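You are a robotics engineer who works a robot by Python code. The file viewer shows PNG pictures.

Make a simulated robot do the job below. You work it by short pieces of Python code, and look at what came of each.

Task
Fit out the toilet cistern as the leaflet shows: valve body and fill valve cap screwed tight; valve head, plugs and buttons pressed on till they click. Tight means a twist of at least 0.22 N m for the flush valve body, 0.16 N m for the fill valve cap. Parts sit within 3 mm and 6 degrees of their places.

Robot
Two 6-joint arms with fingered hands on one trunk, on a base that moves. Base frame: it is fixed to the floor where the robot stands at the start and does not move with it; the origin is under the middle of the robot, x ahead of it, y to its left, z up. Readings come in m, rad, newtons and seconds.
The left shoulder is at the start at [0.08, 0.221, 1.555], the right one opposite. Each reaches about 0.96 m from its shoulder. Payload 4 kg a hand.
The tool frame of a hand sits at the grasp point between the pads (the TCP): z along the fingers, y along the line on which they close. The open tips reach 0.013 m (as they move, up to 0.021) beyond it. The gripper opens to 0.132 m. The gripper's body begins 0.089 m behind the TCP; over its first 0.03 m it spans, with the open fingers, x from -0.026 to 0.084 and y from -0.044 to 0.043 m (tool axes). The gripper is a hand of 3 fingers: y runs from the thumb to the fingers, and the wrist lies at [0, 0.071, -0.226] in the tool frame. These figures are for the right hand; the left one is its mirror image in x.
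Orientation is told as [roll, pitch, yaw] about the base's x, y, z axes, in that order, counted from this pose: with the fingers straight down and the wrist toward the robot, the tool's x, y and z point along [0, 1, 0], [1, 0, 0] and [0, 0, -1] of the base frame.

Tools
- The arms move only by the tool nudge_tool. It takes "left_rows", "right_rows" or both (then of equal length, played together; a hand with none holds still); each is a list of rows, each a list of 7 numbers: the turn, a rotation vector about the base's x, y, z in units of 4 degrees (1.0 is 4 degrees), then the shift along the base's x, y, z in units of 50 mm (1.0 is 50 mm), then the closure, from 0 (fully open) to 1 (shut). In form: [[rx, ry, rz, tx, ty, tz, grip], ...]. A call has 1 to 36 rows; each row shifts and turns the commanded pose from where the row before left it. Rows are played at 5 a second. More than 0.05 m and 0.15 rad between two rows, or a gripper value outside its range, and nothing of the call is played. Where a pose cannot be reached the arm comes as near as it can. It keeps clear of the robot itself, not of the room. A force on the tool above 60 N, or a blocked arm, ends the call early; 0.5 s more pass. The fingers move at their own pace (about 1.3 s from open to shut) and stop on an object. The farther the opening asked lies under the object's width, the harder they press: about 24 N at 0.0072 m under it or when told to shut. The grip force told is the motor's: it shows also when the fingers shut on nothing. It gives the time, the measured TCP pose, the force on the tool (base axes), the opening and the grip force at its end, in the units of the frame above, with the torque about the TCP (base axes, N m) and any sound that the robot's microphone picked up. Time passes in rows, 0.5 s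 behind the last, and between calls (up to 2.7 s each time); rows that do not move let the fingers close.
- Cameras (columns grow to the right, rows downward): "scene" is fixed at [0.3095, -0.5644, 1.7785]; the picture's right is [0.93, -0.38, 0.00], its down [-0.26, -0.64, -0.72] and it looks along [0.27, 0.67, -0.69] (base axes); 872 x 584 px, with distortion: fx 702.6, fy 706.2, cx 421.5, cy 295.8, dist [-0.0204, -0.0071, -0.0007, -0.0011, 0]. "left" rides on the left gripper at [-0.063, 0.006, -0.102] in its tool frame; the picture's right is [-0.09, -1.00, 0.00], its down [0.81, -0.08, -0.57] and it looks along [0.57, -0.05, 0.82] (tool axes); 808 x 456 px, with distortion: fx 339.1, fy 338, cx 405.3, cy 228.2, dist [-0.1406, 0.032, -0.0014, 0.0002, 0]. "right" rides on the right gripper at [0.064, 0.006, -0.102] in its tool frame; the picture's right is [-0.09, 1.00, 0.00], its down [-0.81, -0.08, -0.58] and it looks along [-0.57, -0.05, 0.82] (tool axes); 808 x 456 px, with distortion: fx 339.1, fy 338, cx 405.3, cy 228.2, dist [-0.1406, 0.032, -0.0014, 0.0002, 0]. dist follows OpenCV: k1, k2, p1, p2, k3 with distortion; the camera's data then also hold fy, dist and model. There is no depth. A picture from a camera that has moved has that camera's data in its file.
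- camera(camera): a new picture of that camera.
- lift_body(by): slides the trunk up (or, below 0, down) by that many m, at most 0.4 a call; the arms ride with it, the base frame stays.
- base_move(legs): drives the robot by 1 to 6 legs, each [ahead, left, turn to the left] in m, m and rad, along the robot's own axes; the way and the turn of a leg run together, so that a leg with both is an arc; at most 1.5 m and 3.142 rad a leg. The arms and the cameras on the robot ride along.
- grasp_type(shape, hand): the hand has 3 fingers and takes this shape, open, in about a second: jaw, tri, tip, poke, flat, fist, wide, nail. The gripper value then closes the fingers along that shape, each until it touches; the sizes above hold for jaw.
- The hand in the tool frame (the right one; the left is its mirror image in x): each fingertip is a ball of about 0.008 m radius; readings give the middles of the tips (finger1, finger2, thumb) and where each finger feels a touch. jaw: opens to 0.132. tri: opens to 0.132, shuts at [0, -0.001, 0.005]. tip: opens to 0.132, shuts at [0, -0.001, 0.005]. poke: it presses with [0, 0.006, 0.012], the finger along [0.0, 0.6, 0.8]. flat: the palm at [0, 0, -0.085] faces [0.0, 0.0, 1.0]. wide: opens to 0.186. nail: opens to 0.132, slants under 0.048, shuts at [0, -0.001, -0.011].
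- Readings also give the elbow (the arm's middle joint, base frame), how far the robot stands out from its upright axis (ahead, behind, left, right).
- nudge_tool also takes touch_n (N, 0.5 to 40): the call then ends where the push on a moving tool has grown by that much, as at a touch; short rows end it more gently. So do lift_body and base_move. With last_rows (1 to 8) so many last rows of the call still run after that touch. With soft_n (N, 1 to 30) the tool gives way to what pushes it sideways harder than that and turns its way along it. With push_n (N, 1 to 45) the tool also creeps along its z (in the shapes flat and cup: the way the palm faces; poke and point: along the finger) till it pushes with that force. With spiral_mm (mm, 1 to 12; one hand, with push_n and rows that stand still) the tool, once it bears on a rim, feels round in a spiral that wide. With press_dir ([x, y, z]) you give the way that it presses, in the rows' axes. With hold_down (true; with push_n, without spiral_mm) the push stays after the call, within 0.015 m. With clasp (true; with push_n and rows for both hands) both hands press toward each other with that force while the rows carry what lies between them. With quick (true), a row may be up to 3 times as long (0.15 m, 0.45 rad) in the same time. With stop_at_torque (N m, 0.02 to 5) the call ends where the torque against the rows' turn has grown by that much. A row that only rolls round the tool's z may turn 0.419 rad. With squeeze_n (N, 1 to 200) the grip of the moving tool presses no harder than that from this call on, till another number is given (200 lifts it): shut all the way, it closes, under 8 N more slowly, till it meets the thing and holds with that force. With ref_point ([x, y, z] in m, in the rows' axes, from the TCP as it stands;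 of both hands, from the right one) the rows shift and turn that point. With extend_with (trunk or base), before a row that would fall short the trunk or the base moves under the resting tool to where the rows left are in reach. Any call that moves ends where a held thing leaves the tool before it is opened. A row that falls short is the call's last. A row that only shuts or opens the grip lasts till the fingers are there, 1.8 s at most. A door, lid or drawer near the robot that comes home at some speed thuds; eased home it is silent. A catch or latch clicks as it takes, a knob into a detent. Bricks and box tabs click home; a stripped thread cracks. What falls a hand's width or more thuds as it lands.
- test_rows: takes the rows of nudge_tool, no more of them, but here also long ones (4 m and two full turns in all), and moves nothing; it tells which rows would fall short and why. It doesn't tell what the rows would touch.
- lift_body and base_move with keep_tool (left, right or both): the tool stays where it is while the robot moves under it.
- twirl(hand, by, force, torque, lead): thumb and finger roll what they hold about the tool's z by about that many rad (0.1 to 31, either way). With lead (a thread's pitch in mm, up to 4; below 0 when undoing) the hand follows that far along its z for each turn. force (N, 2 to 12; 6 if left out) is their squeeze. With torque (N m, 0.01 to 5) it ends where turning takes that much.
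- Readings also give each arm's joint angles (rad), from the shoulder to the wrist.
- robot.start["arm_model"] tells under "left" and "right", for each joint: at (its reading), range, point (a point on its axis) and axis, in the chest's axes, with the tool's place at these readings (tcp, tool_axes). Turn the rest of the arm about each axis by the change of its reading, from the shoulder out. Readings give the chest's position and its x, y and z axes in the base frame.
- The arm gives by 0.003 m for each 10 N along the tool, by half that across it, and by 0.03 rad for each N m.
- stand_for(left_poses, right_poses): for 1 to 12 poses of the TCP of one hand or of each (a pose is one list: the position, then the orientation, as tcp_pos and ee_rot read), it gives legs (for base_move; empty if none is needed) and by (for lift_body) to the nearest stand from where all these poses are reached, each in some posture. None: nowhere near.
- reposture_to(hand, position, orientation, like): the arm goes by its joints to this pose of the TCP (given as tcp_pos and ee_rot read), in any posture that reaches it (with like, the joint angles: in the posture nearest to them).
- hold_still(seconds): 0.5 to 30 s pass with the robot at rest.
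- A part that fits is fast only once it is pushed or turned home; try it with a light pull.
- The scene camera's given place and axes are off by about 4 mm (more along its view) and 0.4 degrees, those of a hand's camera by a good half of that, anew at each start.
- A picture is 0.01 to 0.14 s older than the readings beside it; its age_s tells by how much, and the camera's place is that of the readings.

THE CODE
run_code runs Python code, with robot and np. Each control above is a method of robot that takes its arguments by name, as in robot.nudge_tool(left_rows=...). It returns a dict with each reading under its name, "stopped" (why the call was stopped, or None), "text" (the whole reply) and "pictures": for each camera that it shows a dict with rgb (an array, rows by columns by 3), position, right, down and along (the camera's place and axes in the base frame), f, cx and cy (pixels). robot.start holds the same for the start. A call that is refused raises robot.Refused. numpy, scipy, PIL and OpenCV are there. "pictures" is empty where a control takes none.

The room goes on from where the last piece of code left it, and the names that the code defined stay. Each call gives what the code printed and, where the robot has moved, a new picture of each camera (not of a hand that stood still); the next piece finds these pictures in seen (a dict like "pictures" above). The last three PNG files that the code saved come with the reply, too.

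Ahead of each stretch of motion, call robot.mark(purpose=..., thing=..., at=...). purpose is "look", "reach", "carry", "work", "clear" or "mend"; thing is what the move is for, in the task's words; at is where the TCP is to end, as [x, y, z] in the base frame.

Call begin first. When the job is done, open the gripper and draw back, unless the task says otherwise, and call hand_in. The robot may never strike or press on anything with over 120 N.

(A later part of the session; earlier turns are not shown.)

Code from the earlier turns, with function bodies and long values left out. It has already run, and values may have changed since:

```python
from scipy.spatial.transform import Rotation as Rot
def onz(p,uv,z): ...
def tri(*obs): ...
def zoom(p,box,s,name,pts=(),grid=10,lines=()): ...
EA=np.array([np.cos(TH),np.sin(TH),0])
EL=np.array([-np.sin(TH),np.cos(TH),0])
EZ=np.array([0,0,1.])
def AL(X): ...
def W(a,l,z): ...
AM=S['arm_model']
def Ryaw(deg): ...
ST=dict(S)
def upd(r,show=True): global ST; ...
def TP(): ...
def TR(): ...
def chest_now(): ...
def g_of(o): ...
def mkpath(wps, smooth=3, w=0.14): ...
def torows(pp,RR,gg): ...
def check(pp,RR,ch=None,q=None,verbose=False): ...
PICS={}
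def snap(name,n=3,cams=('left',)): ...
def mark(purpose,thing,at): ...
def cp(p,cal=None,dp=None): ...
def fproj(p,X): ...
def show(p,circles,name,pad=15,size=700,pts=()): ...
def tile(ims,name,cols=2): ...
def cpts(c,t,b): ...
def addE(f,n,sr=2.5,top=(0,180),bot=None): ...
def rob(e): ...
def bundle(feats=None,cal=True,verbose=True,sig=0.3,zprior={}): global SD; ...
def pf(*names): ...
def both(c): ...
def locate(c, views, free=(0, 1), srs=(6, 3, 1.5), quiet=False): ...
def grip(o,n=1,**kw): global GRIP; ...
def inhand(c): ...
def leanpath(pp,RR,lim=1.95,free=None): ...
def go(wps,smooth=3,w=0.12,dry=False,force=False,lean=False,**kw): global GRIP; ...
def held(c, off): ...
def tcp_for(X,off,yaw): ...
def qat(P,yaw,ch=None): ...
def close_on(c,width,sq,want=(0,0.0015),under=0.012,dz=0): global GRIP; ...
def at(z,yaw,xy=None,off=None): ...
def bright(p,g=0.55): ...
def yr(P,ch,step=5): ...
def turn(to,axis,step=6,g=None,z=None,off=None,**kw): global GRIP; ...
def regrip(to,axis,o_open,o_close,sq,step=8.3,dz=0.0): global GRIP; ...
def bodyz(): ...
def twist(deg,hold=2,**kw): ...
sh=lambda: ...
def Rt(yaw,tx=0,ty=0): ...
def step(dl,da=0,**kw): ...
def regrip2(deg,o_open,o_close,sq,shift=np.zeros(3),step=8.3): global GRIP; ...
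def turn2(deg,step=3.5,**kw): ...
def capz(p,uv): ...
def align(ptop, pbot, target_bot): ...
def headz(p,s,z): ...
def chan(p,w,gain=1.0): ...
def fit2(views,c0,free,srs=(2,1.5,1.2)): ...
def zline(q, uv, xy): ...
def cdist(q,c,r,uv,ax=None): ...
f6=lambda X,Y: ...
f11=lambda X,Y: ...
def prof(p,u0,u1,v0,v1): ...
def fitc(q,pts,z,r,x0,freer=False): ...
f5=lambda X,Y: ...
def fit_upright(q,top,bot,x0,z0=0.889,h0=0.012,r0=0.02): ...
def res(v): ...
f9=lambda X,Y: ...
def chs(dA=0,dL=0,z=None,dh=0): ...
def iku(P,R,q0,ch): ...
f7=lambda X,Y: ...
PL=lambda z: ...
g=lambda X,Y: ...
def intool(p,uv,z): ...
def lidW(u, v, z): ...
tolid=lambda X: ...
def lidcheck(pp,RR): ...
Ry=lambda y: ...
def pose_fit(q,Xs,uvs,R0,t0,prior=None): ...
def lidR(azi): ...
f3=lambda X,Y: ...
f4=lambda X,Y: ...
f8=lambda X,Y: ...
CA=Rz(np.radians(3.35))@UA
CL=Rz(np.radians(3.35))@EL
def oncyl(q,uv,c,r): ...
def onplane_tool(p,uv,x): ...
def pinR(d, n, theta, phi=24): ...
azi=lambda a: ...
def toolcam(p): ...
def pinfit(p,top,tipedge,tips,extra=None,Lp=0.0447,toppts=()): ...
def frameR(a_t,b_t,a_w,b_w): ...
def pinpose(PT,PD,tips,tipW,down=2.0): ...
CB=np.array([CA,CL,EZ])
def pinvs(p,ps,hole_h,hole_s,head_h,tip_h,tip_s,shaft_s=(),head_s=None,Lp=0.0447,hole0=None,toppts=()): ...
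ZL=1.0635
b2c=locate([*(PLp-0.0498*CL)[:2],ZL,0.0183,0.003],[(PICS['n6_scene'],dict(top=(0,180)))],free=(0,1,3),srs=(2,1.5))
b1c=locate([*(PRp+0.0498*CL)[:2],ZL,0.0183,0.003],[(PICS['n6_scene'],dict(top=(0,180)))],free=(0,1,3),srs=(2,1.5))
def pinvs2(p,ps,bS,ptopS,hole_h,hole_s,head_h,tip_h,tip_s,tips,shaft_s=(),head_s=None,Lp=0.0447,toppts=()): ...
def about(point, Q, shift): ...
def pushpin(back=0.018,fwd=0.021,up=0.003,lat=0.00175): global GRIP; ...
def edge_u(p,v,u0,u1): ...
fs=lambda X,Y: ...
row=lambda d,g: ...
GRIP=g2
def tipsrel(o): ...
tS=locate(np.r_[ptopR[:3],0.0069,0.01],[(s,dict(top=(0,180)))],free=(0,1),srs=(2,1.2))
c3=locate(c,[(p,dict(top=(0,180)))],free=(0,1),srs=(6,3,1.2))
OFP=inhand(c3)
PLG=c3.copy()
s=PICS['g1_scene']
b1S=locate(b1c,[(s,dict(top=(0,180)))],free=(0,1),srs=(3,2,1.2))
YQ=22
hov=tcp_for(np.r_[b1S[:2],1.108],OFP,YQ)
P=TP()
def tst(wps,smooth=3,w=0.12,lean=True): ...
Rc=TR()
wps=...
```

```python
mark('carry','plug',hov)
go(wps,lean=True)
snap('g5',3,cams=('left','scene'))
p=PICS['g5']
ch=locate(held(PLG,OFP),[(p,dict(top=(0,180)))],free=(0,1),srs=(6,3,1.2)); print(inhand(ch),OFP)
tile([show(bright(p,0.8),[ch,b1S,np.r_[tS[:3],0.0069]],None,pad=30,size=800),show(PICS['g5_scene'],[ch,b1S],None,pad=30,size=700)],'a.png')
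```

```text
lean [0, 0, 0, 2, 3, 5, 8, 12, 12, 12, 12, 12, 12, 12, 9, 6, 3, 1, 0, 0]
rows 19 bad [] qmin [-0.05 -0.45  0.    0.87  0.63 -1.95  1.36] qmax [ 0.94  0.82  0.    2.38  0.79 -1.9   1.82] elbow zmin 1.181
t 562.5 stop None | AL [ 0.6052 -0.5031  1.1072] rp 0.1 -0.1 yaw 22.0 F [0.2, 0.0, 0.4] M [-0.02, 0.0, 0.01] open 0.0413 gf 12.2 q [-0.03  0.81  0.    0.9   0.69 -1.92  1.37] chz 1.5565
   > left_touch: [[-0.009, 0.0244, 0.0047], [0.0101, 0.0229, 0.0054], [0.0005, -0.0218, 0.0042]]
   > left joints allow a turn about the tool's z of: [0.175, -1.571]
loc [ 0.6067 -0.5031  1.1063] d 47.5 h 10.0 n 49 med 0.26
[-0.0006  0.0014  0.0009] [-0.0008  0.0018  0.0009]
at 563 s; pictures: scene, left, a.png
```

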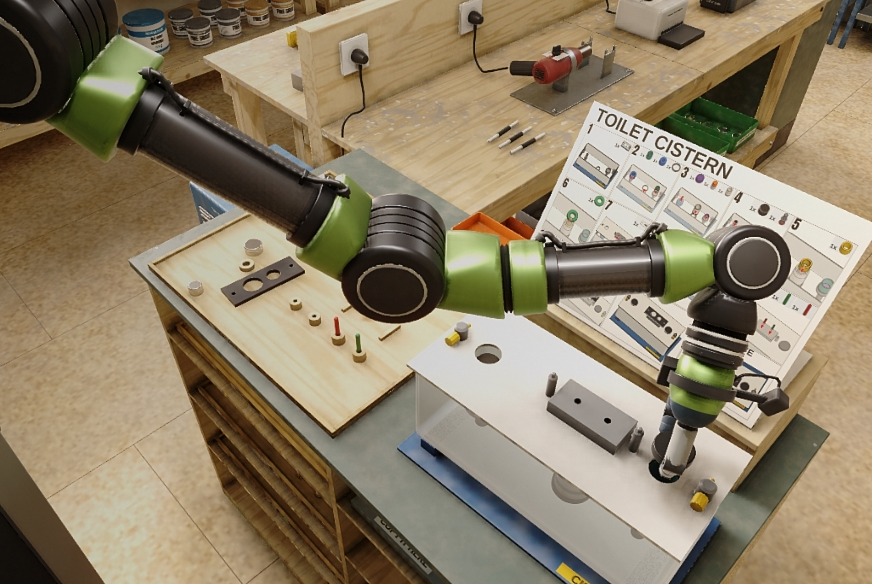

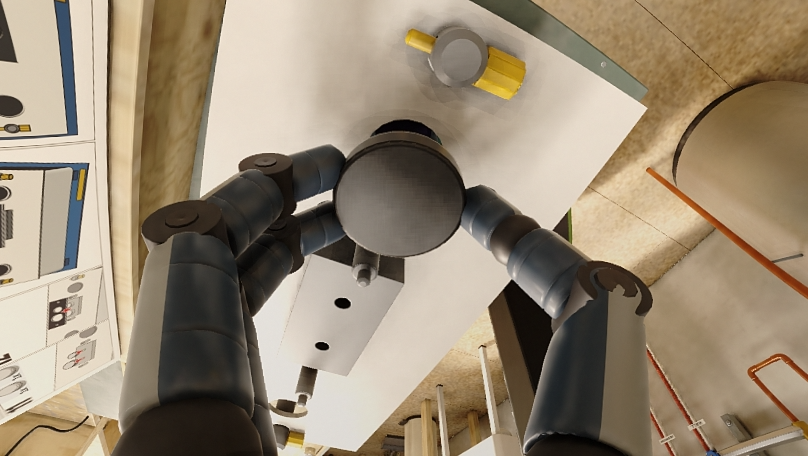

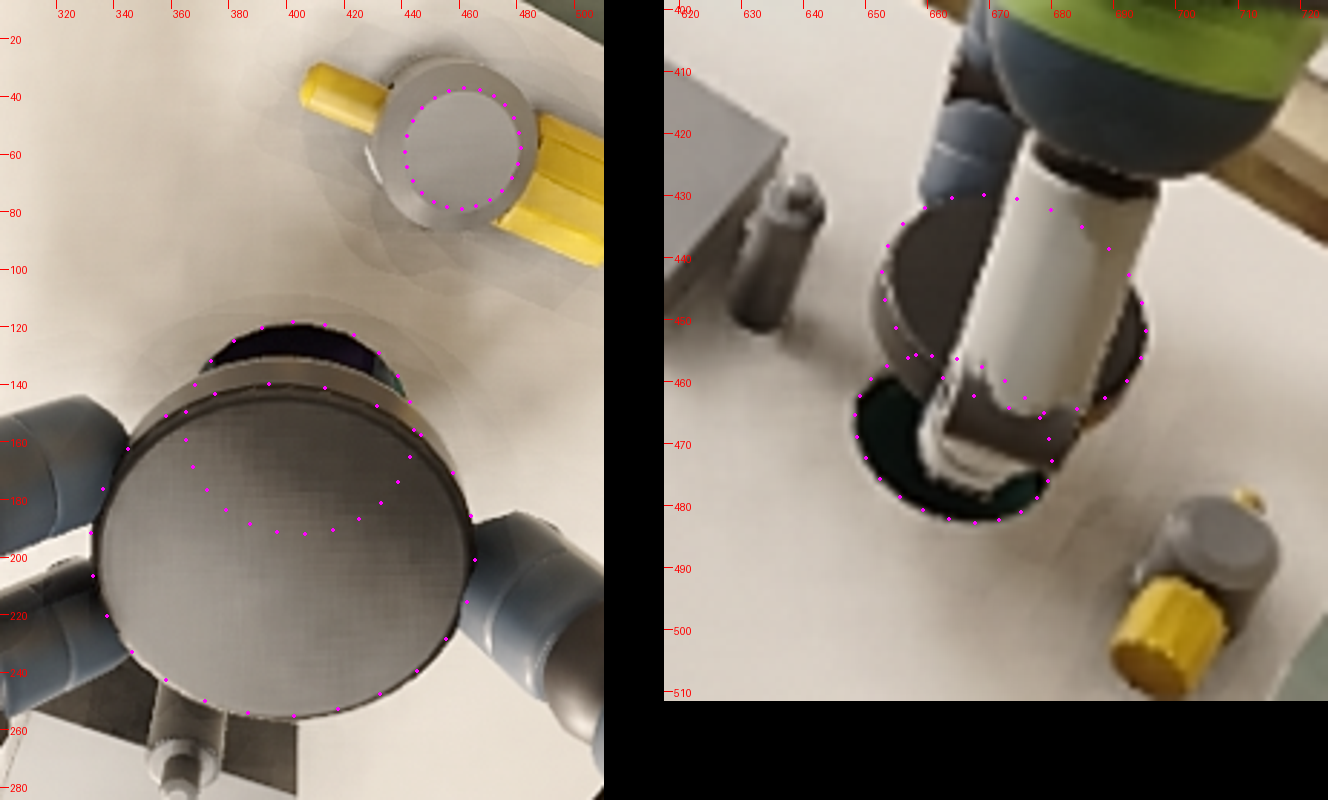

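```python
p=PICS['g5']; q=cp(p)
th_=locate(np.r_[tS[:3],0.0069,0.01],[(p,dict(top=(0,180)))],free=(0,1),srs=(4,2,1.2)); print((CB@(th_[:3]-tS[:3])*1e3).round(1))
zoom(bright(p,0.9),(395,15,540,110),9,'a.png')
bh=locate(b1S,[(p,dict(top=(0,50)))],free=(0,1),srs=(3,1.5)); print((CB@(bh[:3]-b1S[:3])*1e3).round(1))
```

```text
loc [ 0.6083 -0.5529  1.0848] d 13.8 h 10.0 n 58 med 0.19
[-0.   0.4  0. ]
loc [ 0.6051 -0.5029  1.0635] d 36.7 h 3.0 n 16 med 0.10
[0.3 0.4 0. ]
at 563 s; pictures: a.png
```

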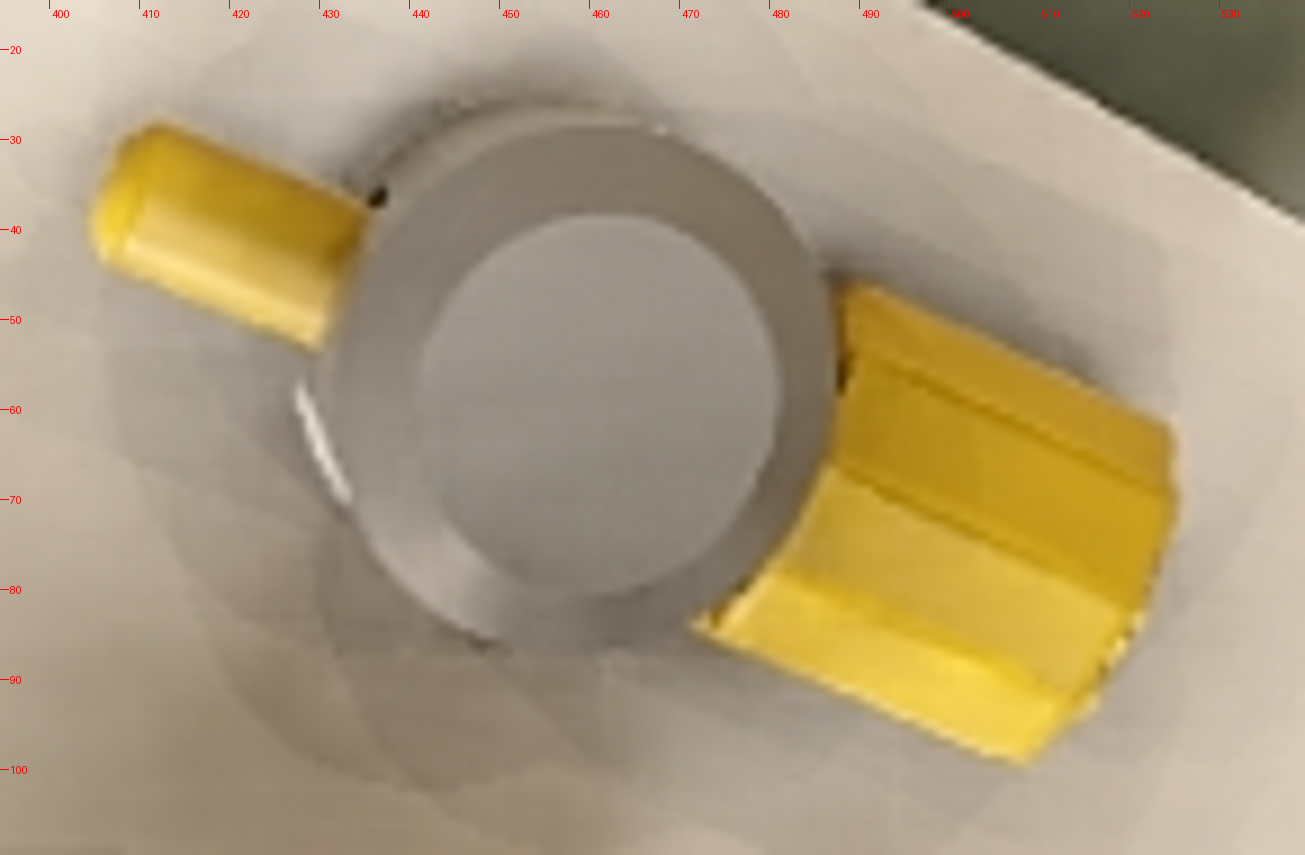

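```python
f=lambda uv:(CB@(onz(q,np.array(uv,float),1.072).T-th_[:3,None])*1e3).T[:,:2]
sa=f([(412,27.8),(436,37.7)]); sb=f([(406.5,44),(430,53.5)]); ha=f([(490,45.7),(524,61.5)]); hb=f([(471,84.5),(508,100)])
m=np.vstack([(sa+sb)/2,(ha+hb)/2]); print(m.round(1)); print('slant',np.degrees(np.arctan(np.polyfit(m[:,0],m[:,1],1)[0])))
OFP=inhand(ch)
tgt=tcp_for(np.r_[bh[:2],ZL+0.0132+0.004],OFP,TR()); d=tgt-TP(); print(d)
mark('carry','plug',tgt-[0,0,0.006])
rows=[row([d[0],d[1],-0.008],GRIP),row([0,0,(d[2]+0.008)*0.6],GRIP),row([0,0,(d[2]+0.008)*0.4],GRIP)]
upd(robot.nudge_tool(left_rows=rows))
snap('g6',3,cams=('left','scene'))
p=PICS['g6']
ch=locate(held(PLG,OFP),[(p,dict(top=(0,180)))],free=(0,1),srs=(4,2,1.2))
th2=locate(th_,[(p,dict(top=(0,180)))],free=(0,1),srs=(6,3,1.2))
print('plug - hole',(CB@(ch[:3]-(bh[:3]+th2[:3]-th_[:3]))*1e3).round(1), 'post shift',(CB@(th2[:3]-th_[:3])*1e3).round(1))
```

```text
[[ 18.8   1.2]
 [  9.4   0.7]
 [-10.2  -0.5]
 [-25.9  -1.4]]
slant 3.35764886314039
[-0.0016 -0.0003 -0.0256]
t 563.8 stop None | AL [ 0.6034 -0.5016  1.0819] rp 0.1 -0.1 yaw 22.0 F [0.0, 1.1, 0.6] M [0.0, -0.04, 0.0] open 0.0413 gf 12.2 q [-0.03  0.8   0.    0.85  0.67 -1.86  1.32] chz 1.5565
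   > left_touch: [[-0.0095, 0.0248, 0.0044], [0.0097, 0.0224, 0.0055], [-0.0001, -0.0212, 0.0039]]
   > left joints allow a turn about the tool's z of: [0.524, -1.571]
loc [ 0.6042 -0.5025  1.081 ] d 47.5 h 10.0 n 53 med 0.29
loc [ 0.6076 -0.5535  1.0848] d 13.8 h 10.0 n 58 med 0.20
plug - hole [-0.2  1.  17.5] post shift [-0.7 -0.5  0. ]
at 564 s; pictures: scene, left
```

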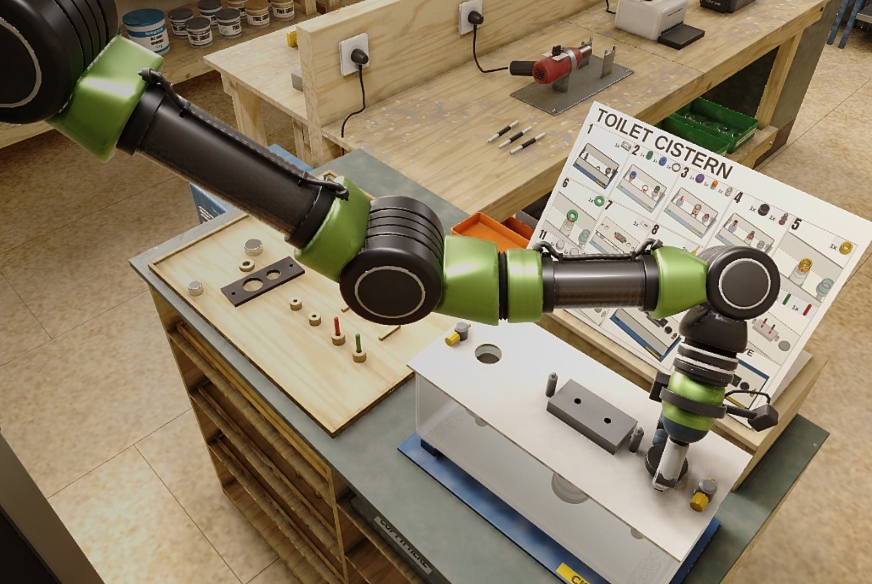

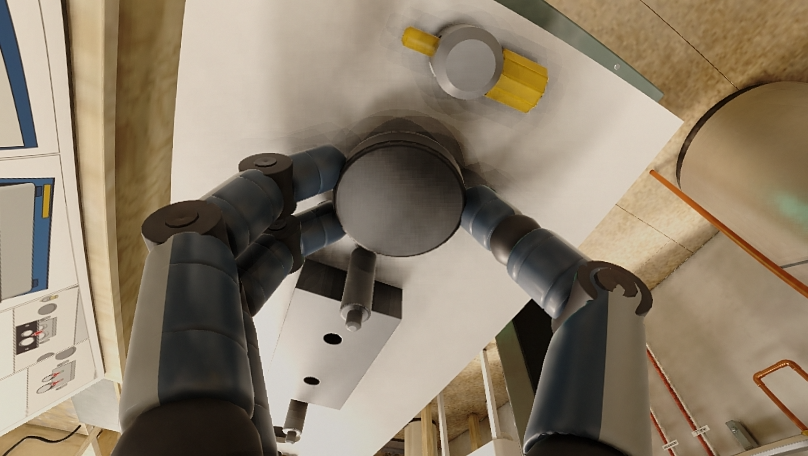

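```python
rows=[row(-0.0009*CL+0.0002*CA-0.001*EZ,GRIP)]+[row([0,0,-0.001],GRIP)]*8
r=upd(robot.nudge_tool(left_rows=rows,touch_n=4))
print(ST['left_fingertips'])
snap('g7',3,cams=('left','scene'))
p=PICS['g7']
ch=locate(held(PLG,OFP),[(p,dict(top=(0,180)))],free=(0,1),srs=(4,2,1.2))
th2=locate(th_,[(p,dict(top=(0,180)))],free=(0,1),srs=(6,3,1.2))
print('plug - hole',(CB@(ch[:3]-(bh[:3]+th2[:3]-th_[:3]))*1e3).round(1), 'post shift',(CB@(th2[:3]-th_[:3])*1e3).round(1))
tile([show(bright(p,0.8),[ch],None,pad=60,size=700),show(PICS['g7_scene'],[ch],None,pad=20,size=700)],'a.png')
```

```text
t 565.8 stop stopped in row 7 (left hand): the force on the tool changed by as much as was asked; the commanded pose now lies on the row's line, as far along as the tool got | AL [ 0.6051 -0.5038  1.0795] rp 0.1 -0.2 yaw 22.0 F [0.8, -0.5, 1.3] M [0.01, -0.01, 0.0] open 0.0414 gf 12.0 q [-0.03  0.81  0.    0.83  0.67 -1.85  1.31] chz 1.5564
   > left_touch: [[-0.0096, 0.0238, 0.0064], [0.0103, 0.0225, 0.0051], [-0.0005, -0.0232, 0.0033]]
   > left joints allow a turn about the tool's z of: [0.524, -1.571]
   > stopped in row 7 (left hand): the force on the tool changed by as much as was asked; the commanded pose now lies on the row's line, as far along as the tool got
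[[-0.0119, 0.0291, 0.0053], [0.0124, 0.0287, 0.0052], [0.0002, -0.0278, 0.0029]]
loc [ 0.6062 -0.504   1.0786] d 47.5 h 10.0 n 48 med 0.54
loc [ 0.6078 -0.5544  1.0848] d 13.8 h 10.0 n 58 med 0.16
plug - hole [ 1.5  0.3 15.1] post shift [-0.5 -1.5  0. ]
at 566 s; pictures: scene, left, a.png
```

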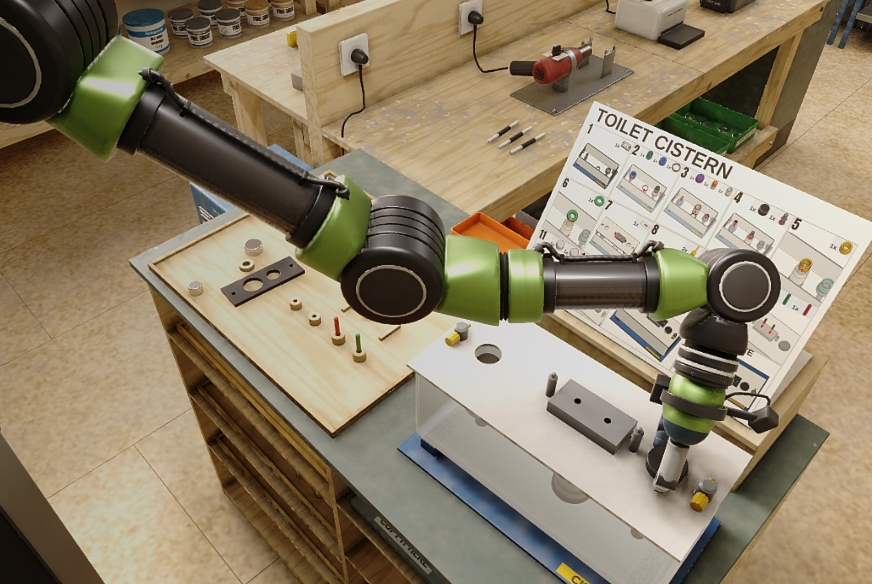

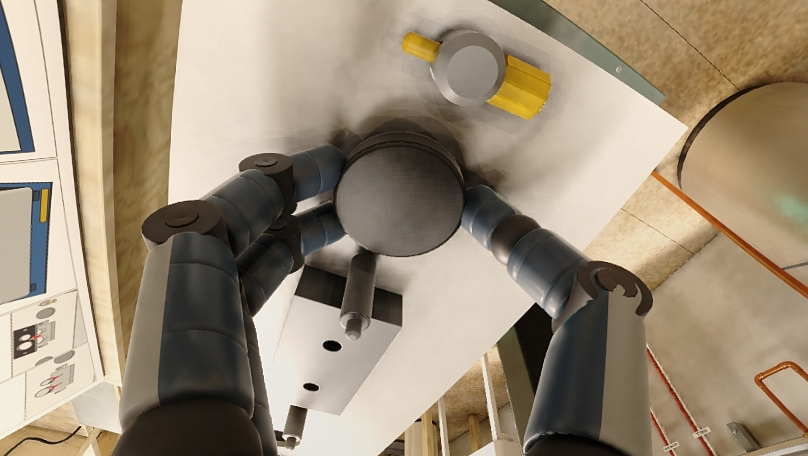

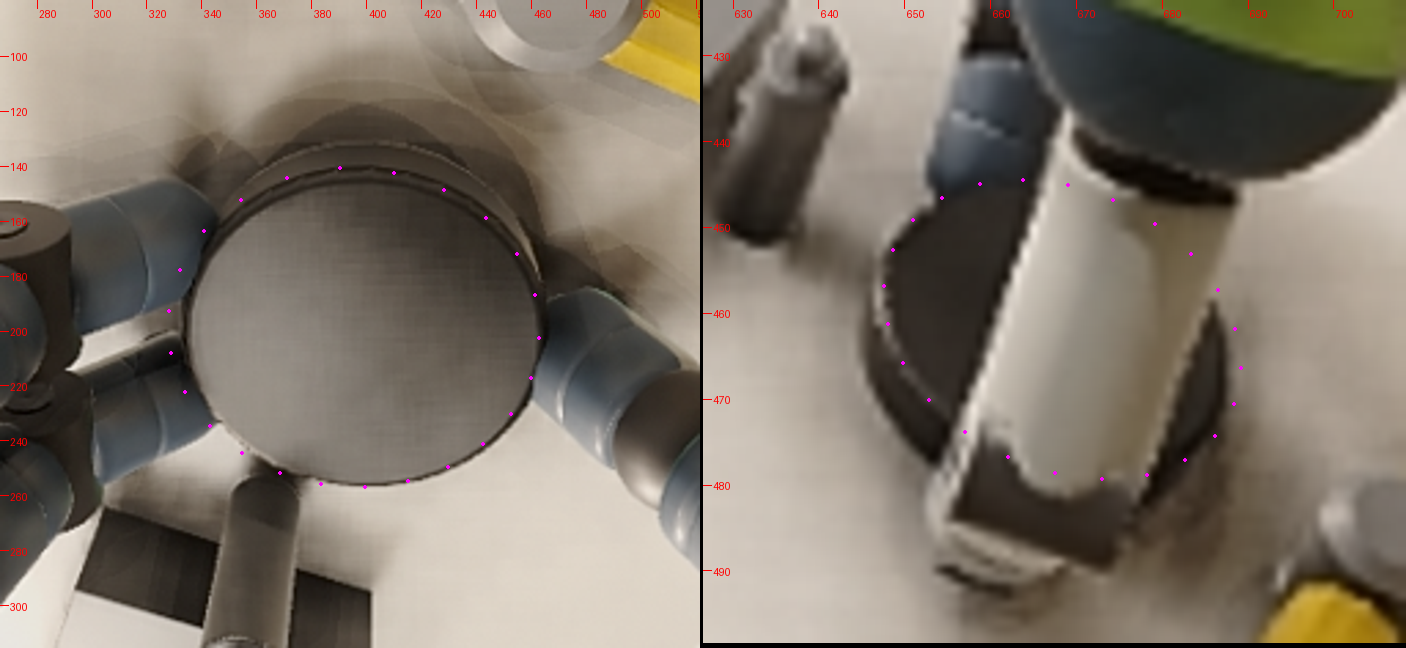

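```python
mark('clear','plug',TP()+[0,0,0.018])
g=g_of(0.056)
upd(robot.nudge_tool(left_rows=[row([0,0,0],g),row([0,0,0.008],g),row([0,0,0.010],g)])); GRIP=g
snap('g8',3,cams=('left','scene'))
p=PICS['g8']; s=PICS['g8_scene']
c0_=np.r_[bh[:2],ZL+0.010,0.02375,0.01]
th2=locate(th_,[(p,dict(top=(0,180)))],free=(0,1),srs=(6,3,1.2))
ch=locate(c0_,[(p,dict(top=(0,180)))],free=(0,1),srs=(6,3,1.2))
ch3=locate(c0_,[(p,dict(top=(0,180)))],free=(0,1,2),srs=(6,3,1.2))
print('plug - hole',(CB@(ch[:3]-(bh[:3]+th2[:3]-th_[:3]))*1e3).round(1),(CB@(ch3[:3]-(bh[:3]+th2[:3]-th_[:3]))*1e3).round(1))
tile([show(bright(p,0.8),both(ch),None,pad=30,size=700),show(s,both(np.r_[b1S[:2],c0_[2:]]),None,pad=20,size=700)],'a.png')
```

```text
t 567.8 stop None | AL [ 0.6021 -0.5037  1.096 ] rp 0.1 -0.1 yaw 22.0 F [0.4, -0.2, 0.4] M [-0.01, 0.01, 0.01] open 0.056 gf 0.0 q [-0.03  0.8   0.    0.88  0.68 -1.9   1.35] chz 1.5565
   > left joints allow a turn about the tool's z of: [0.349, -1.571]
loc [ 0.6091 -0.5531  1.0848] d 13.8 h 10.0 n 58 med 0.20
loc [ 0.6057 -0.5028  1.0735] d 47.5 h 10.0 n 58 med 0.32
loc [ 0.6058 -0.5033  1.0756] d 47.5 h 10.0 n 60 med 0.25
plug - hole [-0.3  0.2 10. ] [-0.2 -0.3 12.1]
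at 568 s; pictures: scene, left, a.png
```

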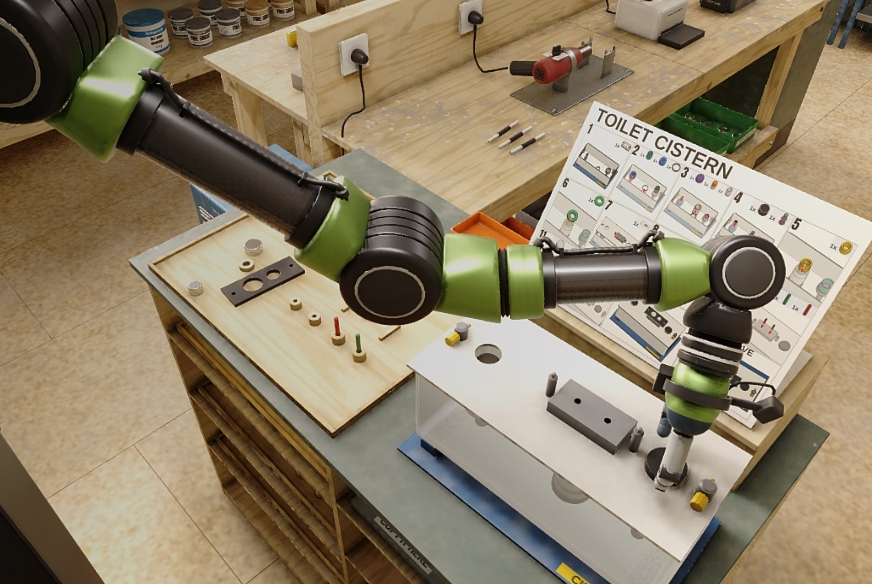

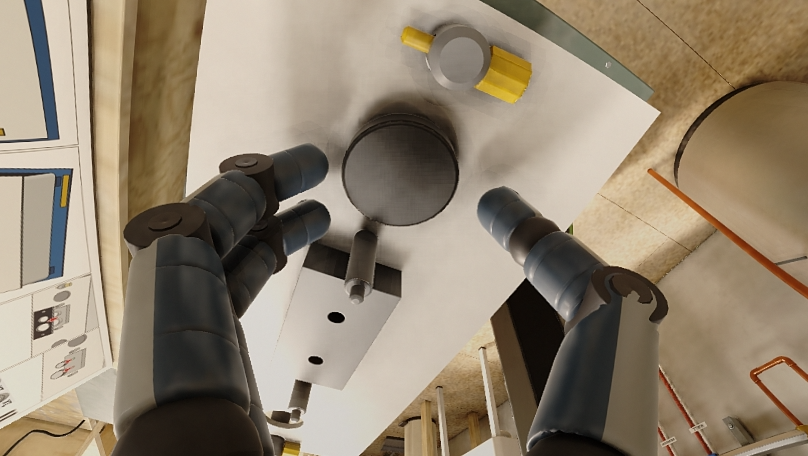

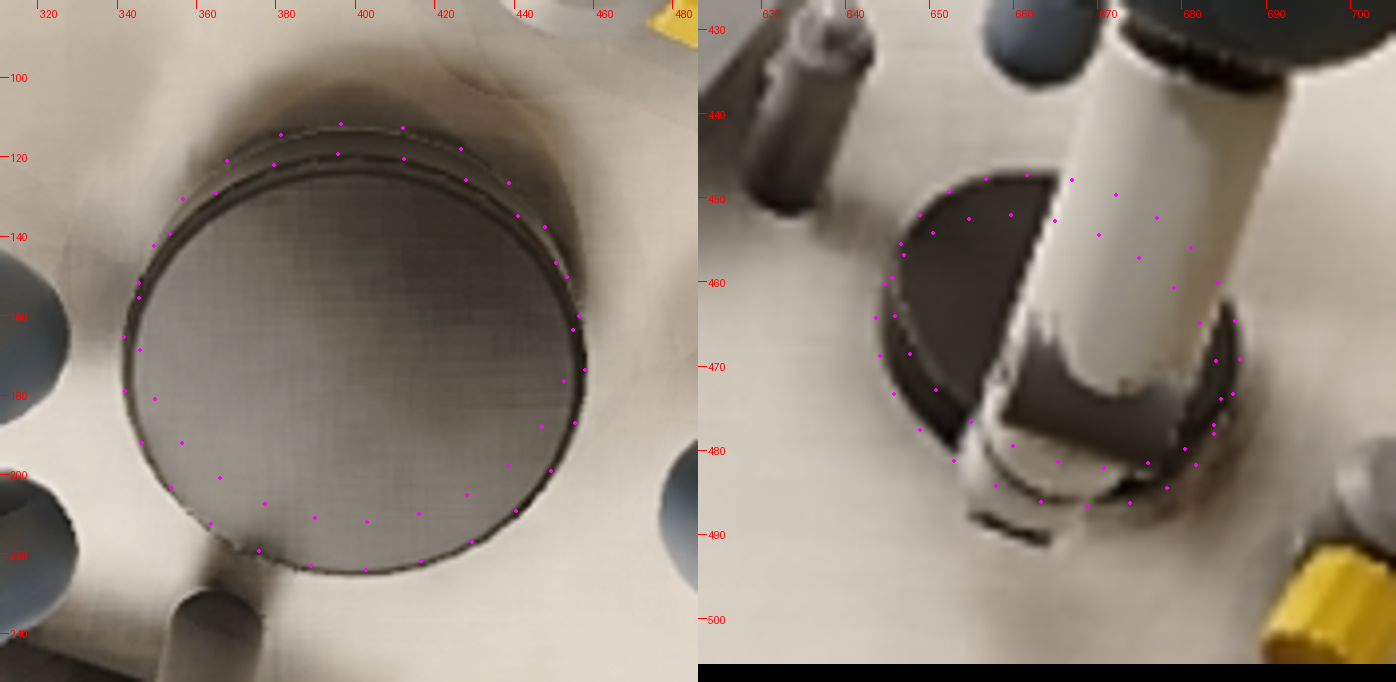

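```python
g=g_of(0.018); d=ch[:3]-TP()
mark('work','plug',np.r_[ch[:2],1.086])
rows=[row([d[0]*0.8,d[1]*0.8,0],g),row([0,0,0],g)]+[row([0,0,-0.0015],g)]*10
r=upd(robot.nudge_tool(left_rows=rows,touch_n=12)); GRIP=g
print(ST['left_fingertips'])
```

```text
t 570.8 stop stopped in row 12 (left hand): the force on the tool changed by as much as was asked; the commanded pose now lies on the row's line, as far along as the tool got | AL [ 0.6082 -0.5045  1.0912] rp 0.1 -0.1 yaw 22.0 F [0.4, 0.6, 3.2] M [-0.08, 0.03, -0.03] open 0.0175 gf 0.1 q [-0.02  0.82  0.    0.84  0.68 -1.88  1.33] chz 1.5564
   > left_touch: [-, -, [0.0001, -0.0198, 0.0152]]
   > left joints allow a turn about the tool's z of: [0.524, -1.571]
   > heard: snap
   > stopped in row 12 (left hand): the force on the tool changed by as much as was asked; the commanded pose now lies on the row's line, as far along as the tool got
[[-0.0118, 0.0182, 0.0068], [0.0121, 0.0182, 0.0061], [0.0, -0.0192, 0.0042]]
at 571 s; pictures: scene, left
```

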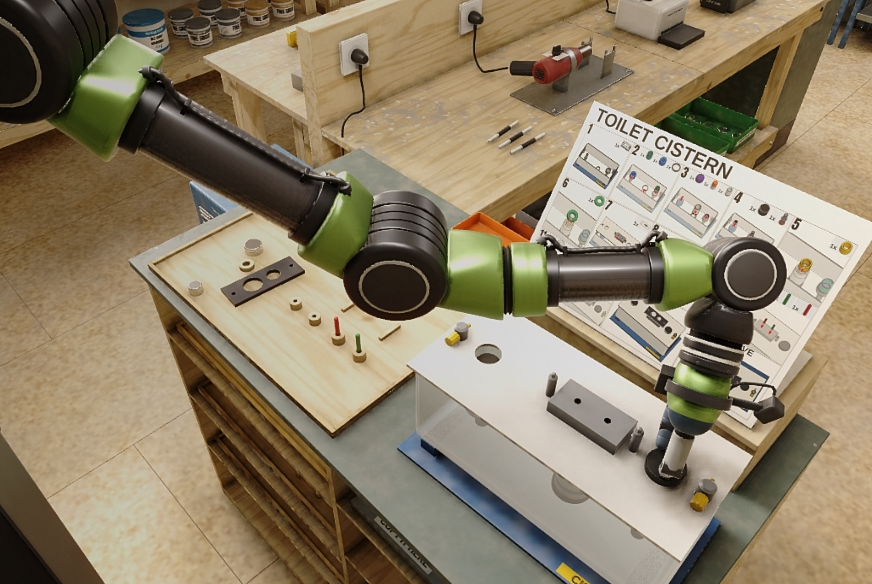

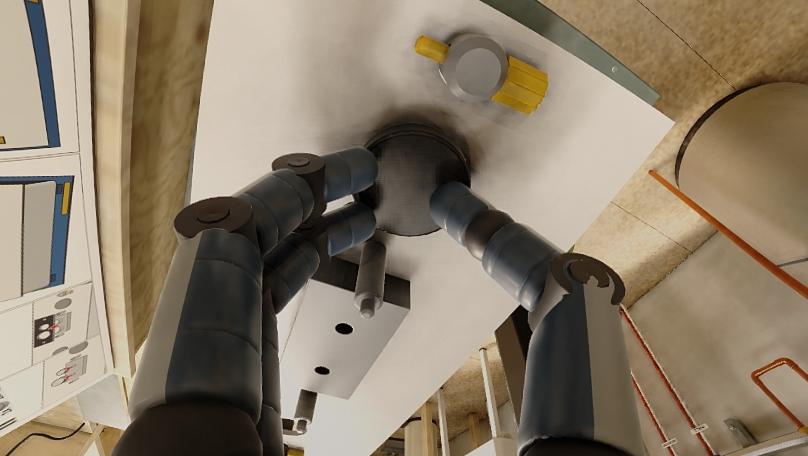

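```python
c0,h0=chest_now(); print(sh(),c0,h0)
Q0=np.array([0.3,0.3,0,1.3,0.5,-1.7,1.2])
RG=np.array(AM['left']['range_true'])
def marg(P,R,ch,q0=Q0):
    q,ok=iku(P,R,q0,ch)
    if not ok: return -1,q
    m=min(2.007-abs(q[5]),3.0-abs(q[6]),q[3]-0.3,2.38-q[3],q[1]+0.42,1.86-abs(q[0]))
    return m,q
def yrange(P,zs,ch,ys=range(-10,181,10)):
    ok=[y for y in ys if all(marg(np.r_[P[:2],z],Ryaw(y),ch)[0]>0.01 for z in zs)]
    return (min(ok),max(ok)) if ok else None
items={'plugP':(W(0.72,0.447,0),(0.903,0.94)),'plugQ':(W(0.59,-0.234,0),(1.078,1.108)),
 'rodP':(W(0.548,0.035,0),(0.94,0.975)),'rodQl':(W(0.598,-0.378,0),(1.103,1.148)),'rodQr':(W(0.6005,-0.422,0),(1.103,1.148)),
 'bigP':(W(0.58,0.373,0),(0.903,0.945)),'smP':(W(0.434,0.347,0),(0.903,0.945)),'plateP':(W(0.54,0.28,0),(0.902,0.945)),'plateQ':(W(0.599,-0.40,0),(1.11,1.128))}
s0=sh()
for sA in (0.224,0.255):
  for sL in (0.07,0.10,0.13):
    for z in (1.52,1.556,1.585):
        ch=chs(sA-s0[0],sL-s0[1],z)
        print(sA,sL,z,{k:yrange(P,zs,ch) for k,(P,zs) in items.items()})
```

```text
[ 0.2247 -0.0116  1.5564] [ 0.0562 -0.1003  1.5564] -0.40520692887667803
0.224 0.07 1.52 {'plugP': (150, 180), 'plugQ': (60, 130), 'rodP': (80, 160), 'rodQl': (50, 120), 'rodQr': (30, 110), 'bigP': (110, 180), 'smP': None, 'plateP': (110, 180), 'plateQ': (40, 110)}
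0.224 0.07 1.556 {'plugP': (170, 180), 'plugQ': (60, 130), 'rodP': (70, 160), 'rodQl': (40, 120), 'rodQr': (30, 110), 'bigP': (100, 180), 'smP': None, 'plateP': (100, 180), 'plateQ': (30, 120)}
0.224 0.07 1.585 {'plugP': None, 'plugQ': (50, 130), 'rodP': (70, 160), 'rodQl': (30, 120), 'rodQr': (20, 110), 'bigP': (-10, 180), 'smP': (-10, -10), 'plateP': (90, 180), 'plateQ': (20, 120)}
0.224 0.1 1.52 {'plugP': (130, 180), 'plugQ': (60, 120), 'rodP': (80, 160), 'rodQl': (40, 110), 'rodQr': (20, 110), 'bigP': (110, 180), 'smP': (180, 180), 'plateP': (110, 180), 'plateQ': (30, 110)}
0.224 0.1 1.556 {'plugP': (150, 180), 'plugQ': (50, 120), 'rodP': (70, 160), 'rodQl': (30, 110), 'rodQr': (10, 110), 'bigP': (100, 180), 'smP': (120, 180), 'plateP': (100, 180), 'plateQ': (20, 110)}
0.224 0.1 1.585 {'plugP': (180, 180), 'plugQ': (50, 120), 'rodP': (60, 160), 'rodQl': (20, 110), 'rodQr': (20, 110), 'bigP': (-10, 180), 'smP': (-10, 180), 'plateP': (90, 180), 'plateQ': (0, 110)}
0.224 0.13 1.52 {'plugP': (120, 180), 'plugQ': (50, 120), 'rodP': (70, 150), 'rodQl': (30, 110), 'rodQr': (20, 110), 'bigP': (110, 180), 'smP': (130, 180), 'plateP': (110, 180), 'plateQ': (10, 110)}
0.224 0.13 1.556 {'plugP': (140, 180), 'plugQ': (50, 120), 'rodP': (60, 150), 'rodQl': (20, 110), 'rodQr': (30, 110), 'bigP': (100, 180), 'smP': (120, 180), 'plateP': (100, 180), 'plateQ': (10, 110)}
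0.224 0.13 1.585 {'plugP': (160, 180), 'plugQ': (40, 120), 'rodP': (60, 150), 'rodQl': (10, 110), 'rodQr': (40, 110), 'bigP': (90, 180), 'smP': (110, 180), 'plateP': (90, 180), 'plateQ': (20, 110)}
0.255 0.07 1.52 {'plugP': (130, 180), 'plugQ': (60, 120), 'rodP': (80, 150), 'rodQl': (50, 110), 'rodQr': (40, 110), 'bigP': (120, 180), 'smP': None, 'plateP': (120, 180), 'plateQ': (40, 110)}
0.255 0.07 1.556 {'plugP': (150, 180), 'plugQ': (60, 120), 'rodP': (70, 150), 'rodQl': (40, 110), 'rodQr': (30, 110), 'bigP': (110, 180), 'smP': (-10, -10), 'plateP': (110, 180), 'plateQ': (30, 110)}
0.255 0.07 1.585 {'plugP': (170, 180), 'plugQ': (50, 120), 'rodP': (70, 150), 'rodQl': (30, 110), 'rodQr': (20, 110), 'bigP': (-10, 180), 'smP': (-10, -10), 'plateP': (100, 180), 'plateQ': (20, 110)}
0.255 0.1 1.52 {'plugP': (110, 180), 'plugQ': (60, 120), 'rodP': (80, 160), 'rodQl': (40, 110), 'rodQr': (30, 110), 'bigP': (110, 180), 'smP': None, 'plateP': (110, 180), 'plateQ': (30, 110)}
0.255 0.1 1.556 {'plugP': (140, 180), 'plugQ': (50, 120), 'rodP': (70, 160), 'rodQl': (30, 110), 'rodQr': (20, 110), 'bigP': (110, 180), 'smP': None, 'plateP': (100, 180), 'plateQ': (20, 110)}
0.255 0.1 1.585 {'plugP': (150, 180), 'plugQ': (50, 120), 'rodP': (60, 160), 'rodQl': (30, 110), 'rodQr': (10, 110), 'bigP': (-10, 180), 'smP': (-10, -10), 'plateP': (100, 180), 'plateQ': (10, 110)}
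0.255 0.13 1.52 {'plugP': (100, 180), 'plugQ': (50, 120), 'rodP': (70, 150), 'rodQl': (30, 110), 'rodQr': (20, 110), 'bigP': (110, 180), 'smP': None, 'plateP': (110, 180), 'plateQ': (20, 110)}
0.255 0.13 1.556 {'plugP': (120, 180), 'plugQ': (50, 120), 'rodP': (60, 150), 'rodQl': (30, 110), 'rodQr': (10, 110), 'bigP': (100, 180), 'smP': None, 'plateP': (100, 180), 'plateQ': (10, 110)}
0.255 0.13 1.585 {'plugP': (140, 180), 'plugQ': (40, 120), 'rodP': (60, 150), 'rodQl': (20, 110), 'rodQr': (20, 110), 'bigP': (90, 180), 'smP': None, 'plateP': (90, 180), 'plateQ': (0, 110)}
at 571 s; pictures: none, as the robot has not moved
```

```python
P=TP(); top_=np.r_[(P-0.02*CA)[:2],1.135]
mark('clear','plug',top_)
go([(P+[0,0,0.015],None,None,0.015),(top_,35,g_of(0.04),0.02)],smooth=2,lean=True)
snap('g9',3,cams=('left','scene'))
mark('reach','plug',W(0.72,0.447,0.945))
s0=sh(); step(0.125-s0[1],0.229-s0[0])
c0,h0=chest_now()
snap('g10',3,cams=('left','scene'))
for k,(P,zs) in items.items(): print(k,yrange(P,zs,chest_now(),range(-10,181,5)))
```

```text
rows 4 bad [] qmin [-0.04  0.73  0.    0.8   0.67 -1.89  1.31] qmax [-0.02  0.83  0.    1.11  0.73 -1.86  1.65] elbow zmin 1.304
t 572.2 stop None | AL [ 0.586  -0.5051  1.1329] rp -0.1 0.2 yaw 35.1 F [0.0, 0.1, -0.1] M [0.01, -0.01, 0.0] open 0.0397 gf 0.1 q [-0.04  0.72  0.    1.15  0.74 -1.87  1.66] chz 1.5565
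   > left joints allow a turn about the tool's z of: [0.175, -1.396]
t 574.4 stop None | AL [ 0.5898 -0.3683  1.1326] rp 0.0 0.2 yaw 35.1 F [0.8, 0.1, -0.3] M [0.0, -0.02, 0.01] open 0.0397 gf 0.0 q [-0.04  0.71  0.    1.15  0.74 -1.87  1.66] chz 1.5562
base [0.0178 0.0274 0.    ] -0.404 shoulder [0.2288 0.1231 1.5562]
plugP (135, 180)
plugQ (45, 125)
rodP (60, 155)
rodQl (20, 115)
rodQr (20, 115)
bigP (95, 180)
smP (120, 180)
plateP (95, 180)
plateQ (0, 115)
at 574 s; pictures: scene, right, left
```

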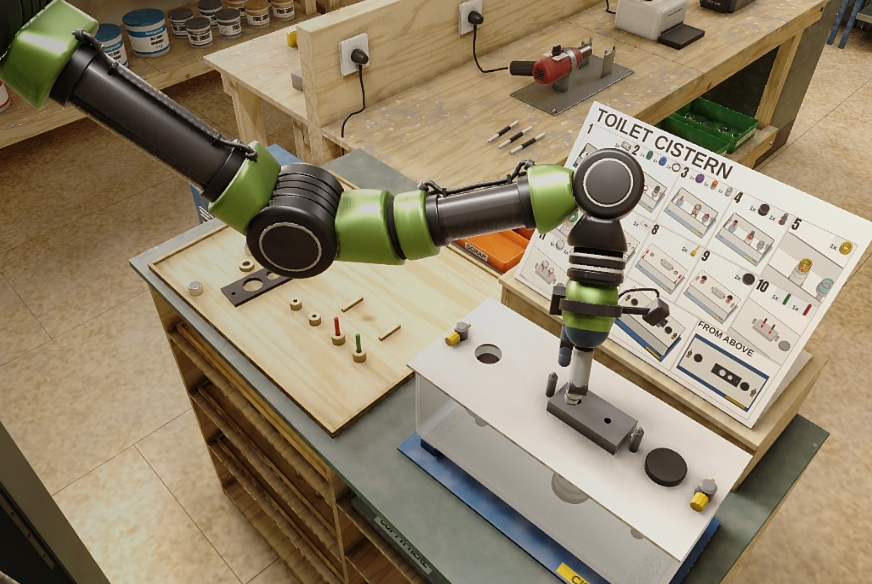

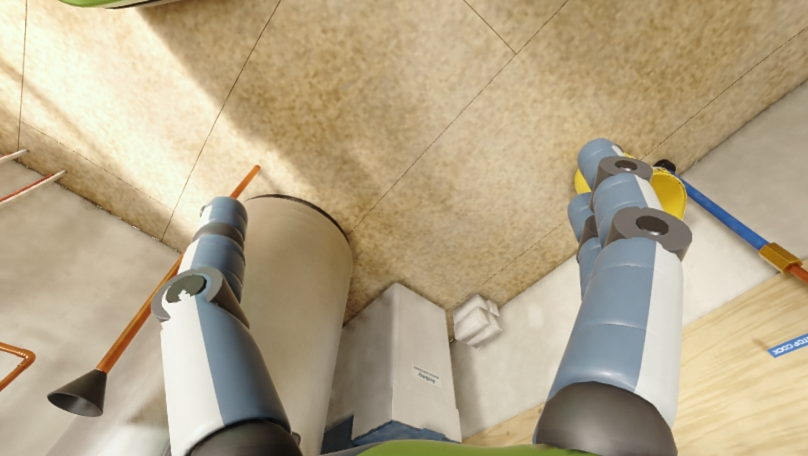

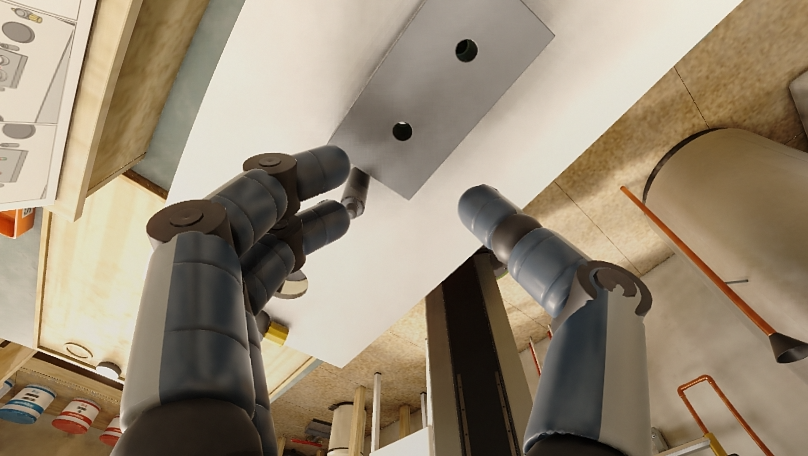

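```python
p=PICS['g10']; s=PICS['g10_scene']; s1=PICS['g1_scene']
PR=locate(np.r_[b1S[:2],ZL+0.010,0.02375,0.01],[(s,dict(top=(180,90),bot=(0,80)))],free=(0,1,2),srs=(3,1.5,1)); print((CB@(PR[:3]-b1S[:3])*1e3).round(1))
HOL=[]
for uh,us in (((402,131),(578,401)),((466,50),(609,421))):
    X,e=tri((cp(p),np.array(uh,float)),(cp(s1),np.array(us,float))); print(AL(X),e)
    c=locate(np.r_[X,0.00425,0.02],[(p,dict(top=(0,180))),(s1,dict(top=(0,180)))],free=(0,1,2,3),srs=(3,1.5,1)); HOL.append(c)
tile([show(bright(p,0.6),[c],None,pad=12,size=500) for c in HOL]+[show(bright(s1,0.6),[c],None,pad=6,size=500) for c in HOL],'a.png')
PLG2=np.r_[W(0.72,0.447,0.9022),0.02375,0.010]
PLG2=locate(PLG2,[(s1 if False else PICS['hk4_scene'],dict(top=(180,90),bot=None))],free=(0,1),srs=(3,1.5))
hov=np.r_[PLG2[:2],0.94]
YP=140
wps=[(W(0.585,-0.15,1.135),65,None,0.04),(W(0.65,0.20,1.06),110,g_of(0.06),0.045),(hov+[0,0,0.03]-0.02*EL-0.01*EA,YP,g_of(0.068),0.04),(hov,YP,g_of(0.068),0.02)]
t=tst(wps)
```

```text
loc [ 0.6092 -0.5022  1.0677] d 47.5 h 10.0 n 56 med 0.07
[4.4 0.9 4.2]
[ 0.5973 -0.3778  1.0843] [array([ 0.3, -0.5]), array([-0.2, -0.1])]
loc [ 0.5972 -0.3774  1.0842] d 8.9 h 20.0 n 120 med 0.13
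[ 0.6    -0.422   1.0837] [array([ 1. , -2.4]), array([-0.8, -0.3])]
loc [ 0.5996 -0.4209  1.084 ] d 8.9 h 20.0 n 120 med 0.17
loc [0.7159 0.4417 0.9022] d 47.5 h 10.0 n 30 med 0.21
lean [0, 0, 0, 0, 0, 2, 2, 2, 2, 2, 0, 0, 0, 0, 0, 0, 0, 0, 0, 0, 0, 0, 0, 0, 0]
rows 24 bad [] qmin [-0.04  0.09  0.    0.82  0.69 -1.95  1.59] qmax [ 1.48  0.72  0.    2.    0.77 -1.33  1.98] elbow zmin 1.187
every row is in reach
left fingertips at the last pose, as now bent (base frame): [[0.48, 0.696, 0.934], [0.472, 0.673, 0.934], [0.53, 0.666, 0.936]]
at 574 s; pictures: scene, a.png
```

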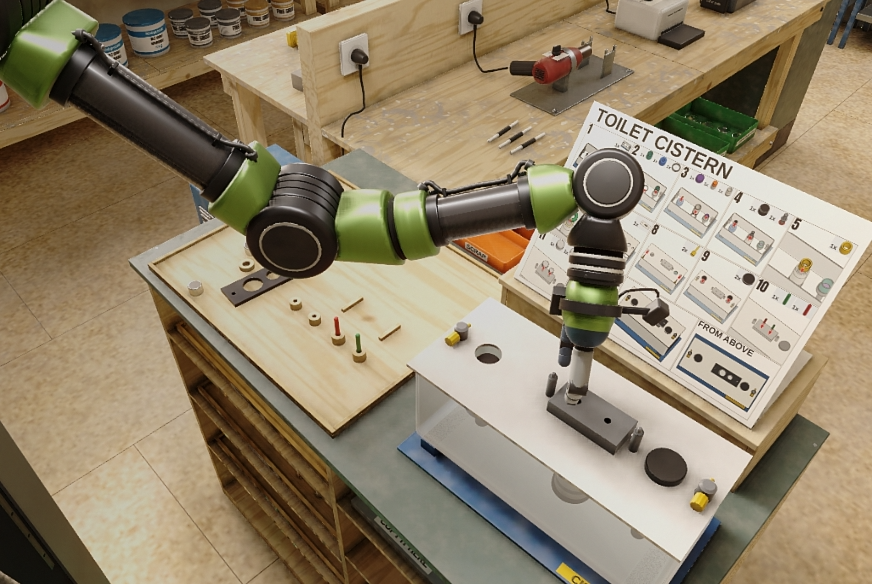

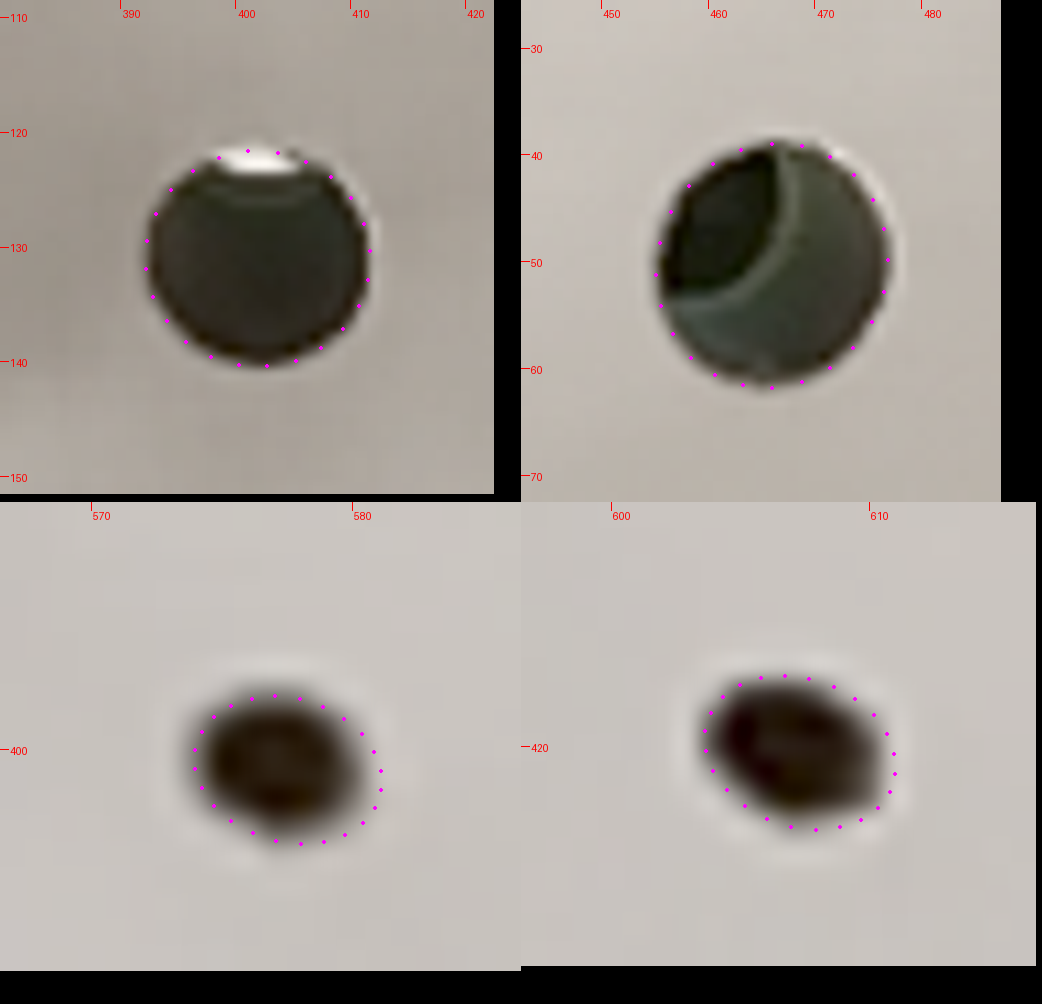

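```python
mark('reach','plug',hov)
go(wps,lean=True)
snap('j1',3,cams=('left','scene'))
p=PICS['j1']
c=locate(PLG2,[(p,dict(top=(0,180)))],free=(0,1),srs=(12,6,3,1.2))
cz=locate(c,[(p,dict(top=(0,180)))],free=(0,1,2),srs=(3,1.2))
print(inhand(c))
show(bright(p,0.6),both(c),'a.png',size=700)
```

```text
lean [0, 0, 0, 0, 0, 2, 2, 2, 2, 2, 0, 0, 0, 0, 0, 0, 0, 0, 0, 0, 0, 0, 0, 0, 0]
rows 24 bad [] qmin [-0.04  0.09  0.    0.82  0.69 -1.95  1.59] qmax [ 1.48  0.72  0.    2.    0.77 -1.33  1.98] elbow zmin 1.187
t 580.4 stop None | AL [0.7153 0.4429 0.9405] rp -0.3 -0.3 yaw 140.0 F [-0.1, 0.6, -0.9] M [-0.04, -0.01, 0.0] open 0.0669 gf 0.0 q [ 1.48  0.55  0.    0.87  0.7  -1.34  1.61] chz 1.5566
   > left joints allow a turn about the tool's z of: [0.524, -1.047]
loc [0.7152 0.4407 0.9022] d 47.5 h 10.0 n 58 med 0.12
loc [0.7152 0.4407 0.9022] d 47.5 h 10.0 n 58 med 0.12
[ 0.002  -0.0015  0.0383]
at 580 s; pictures: scene, left, a.png
```

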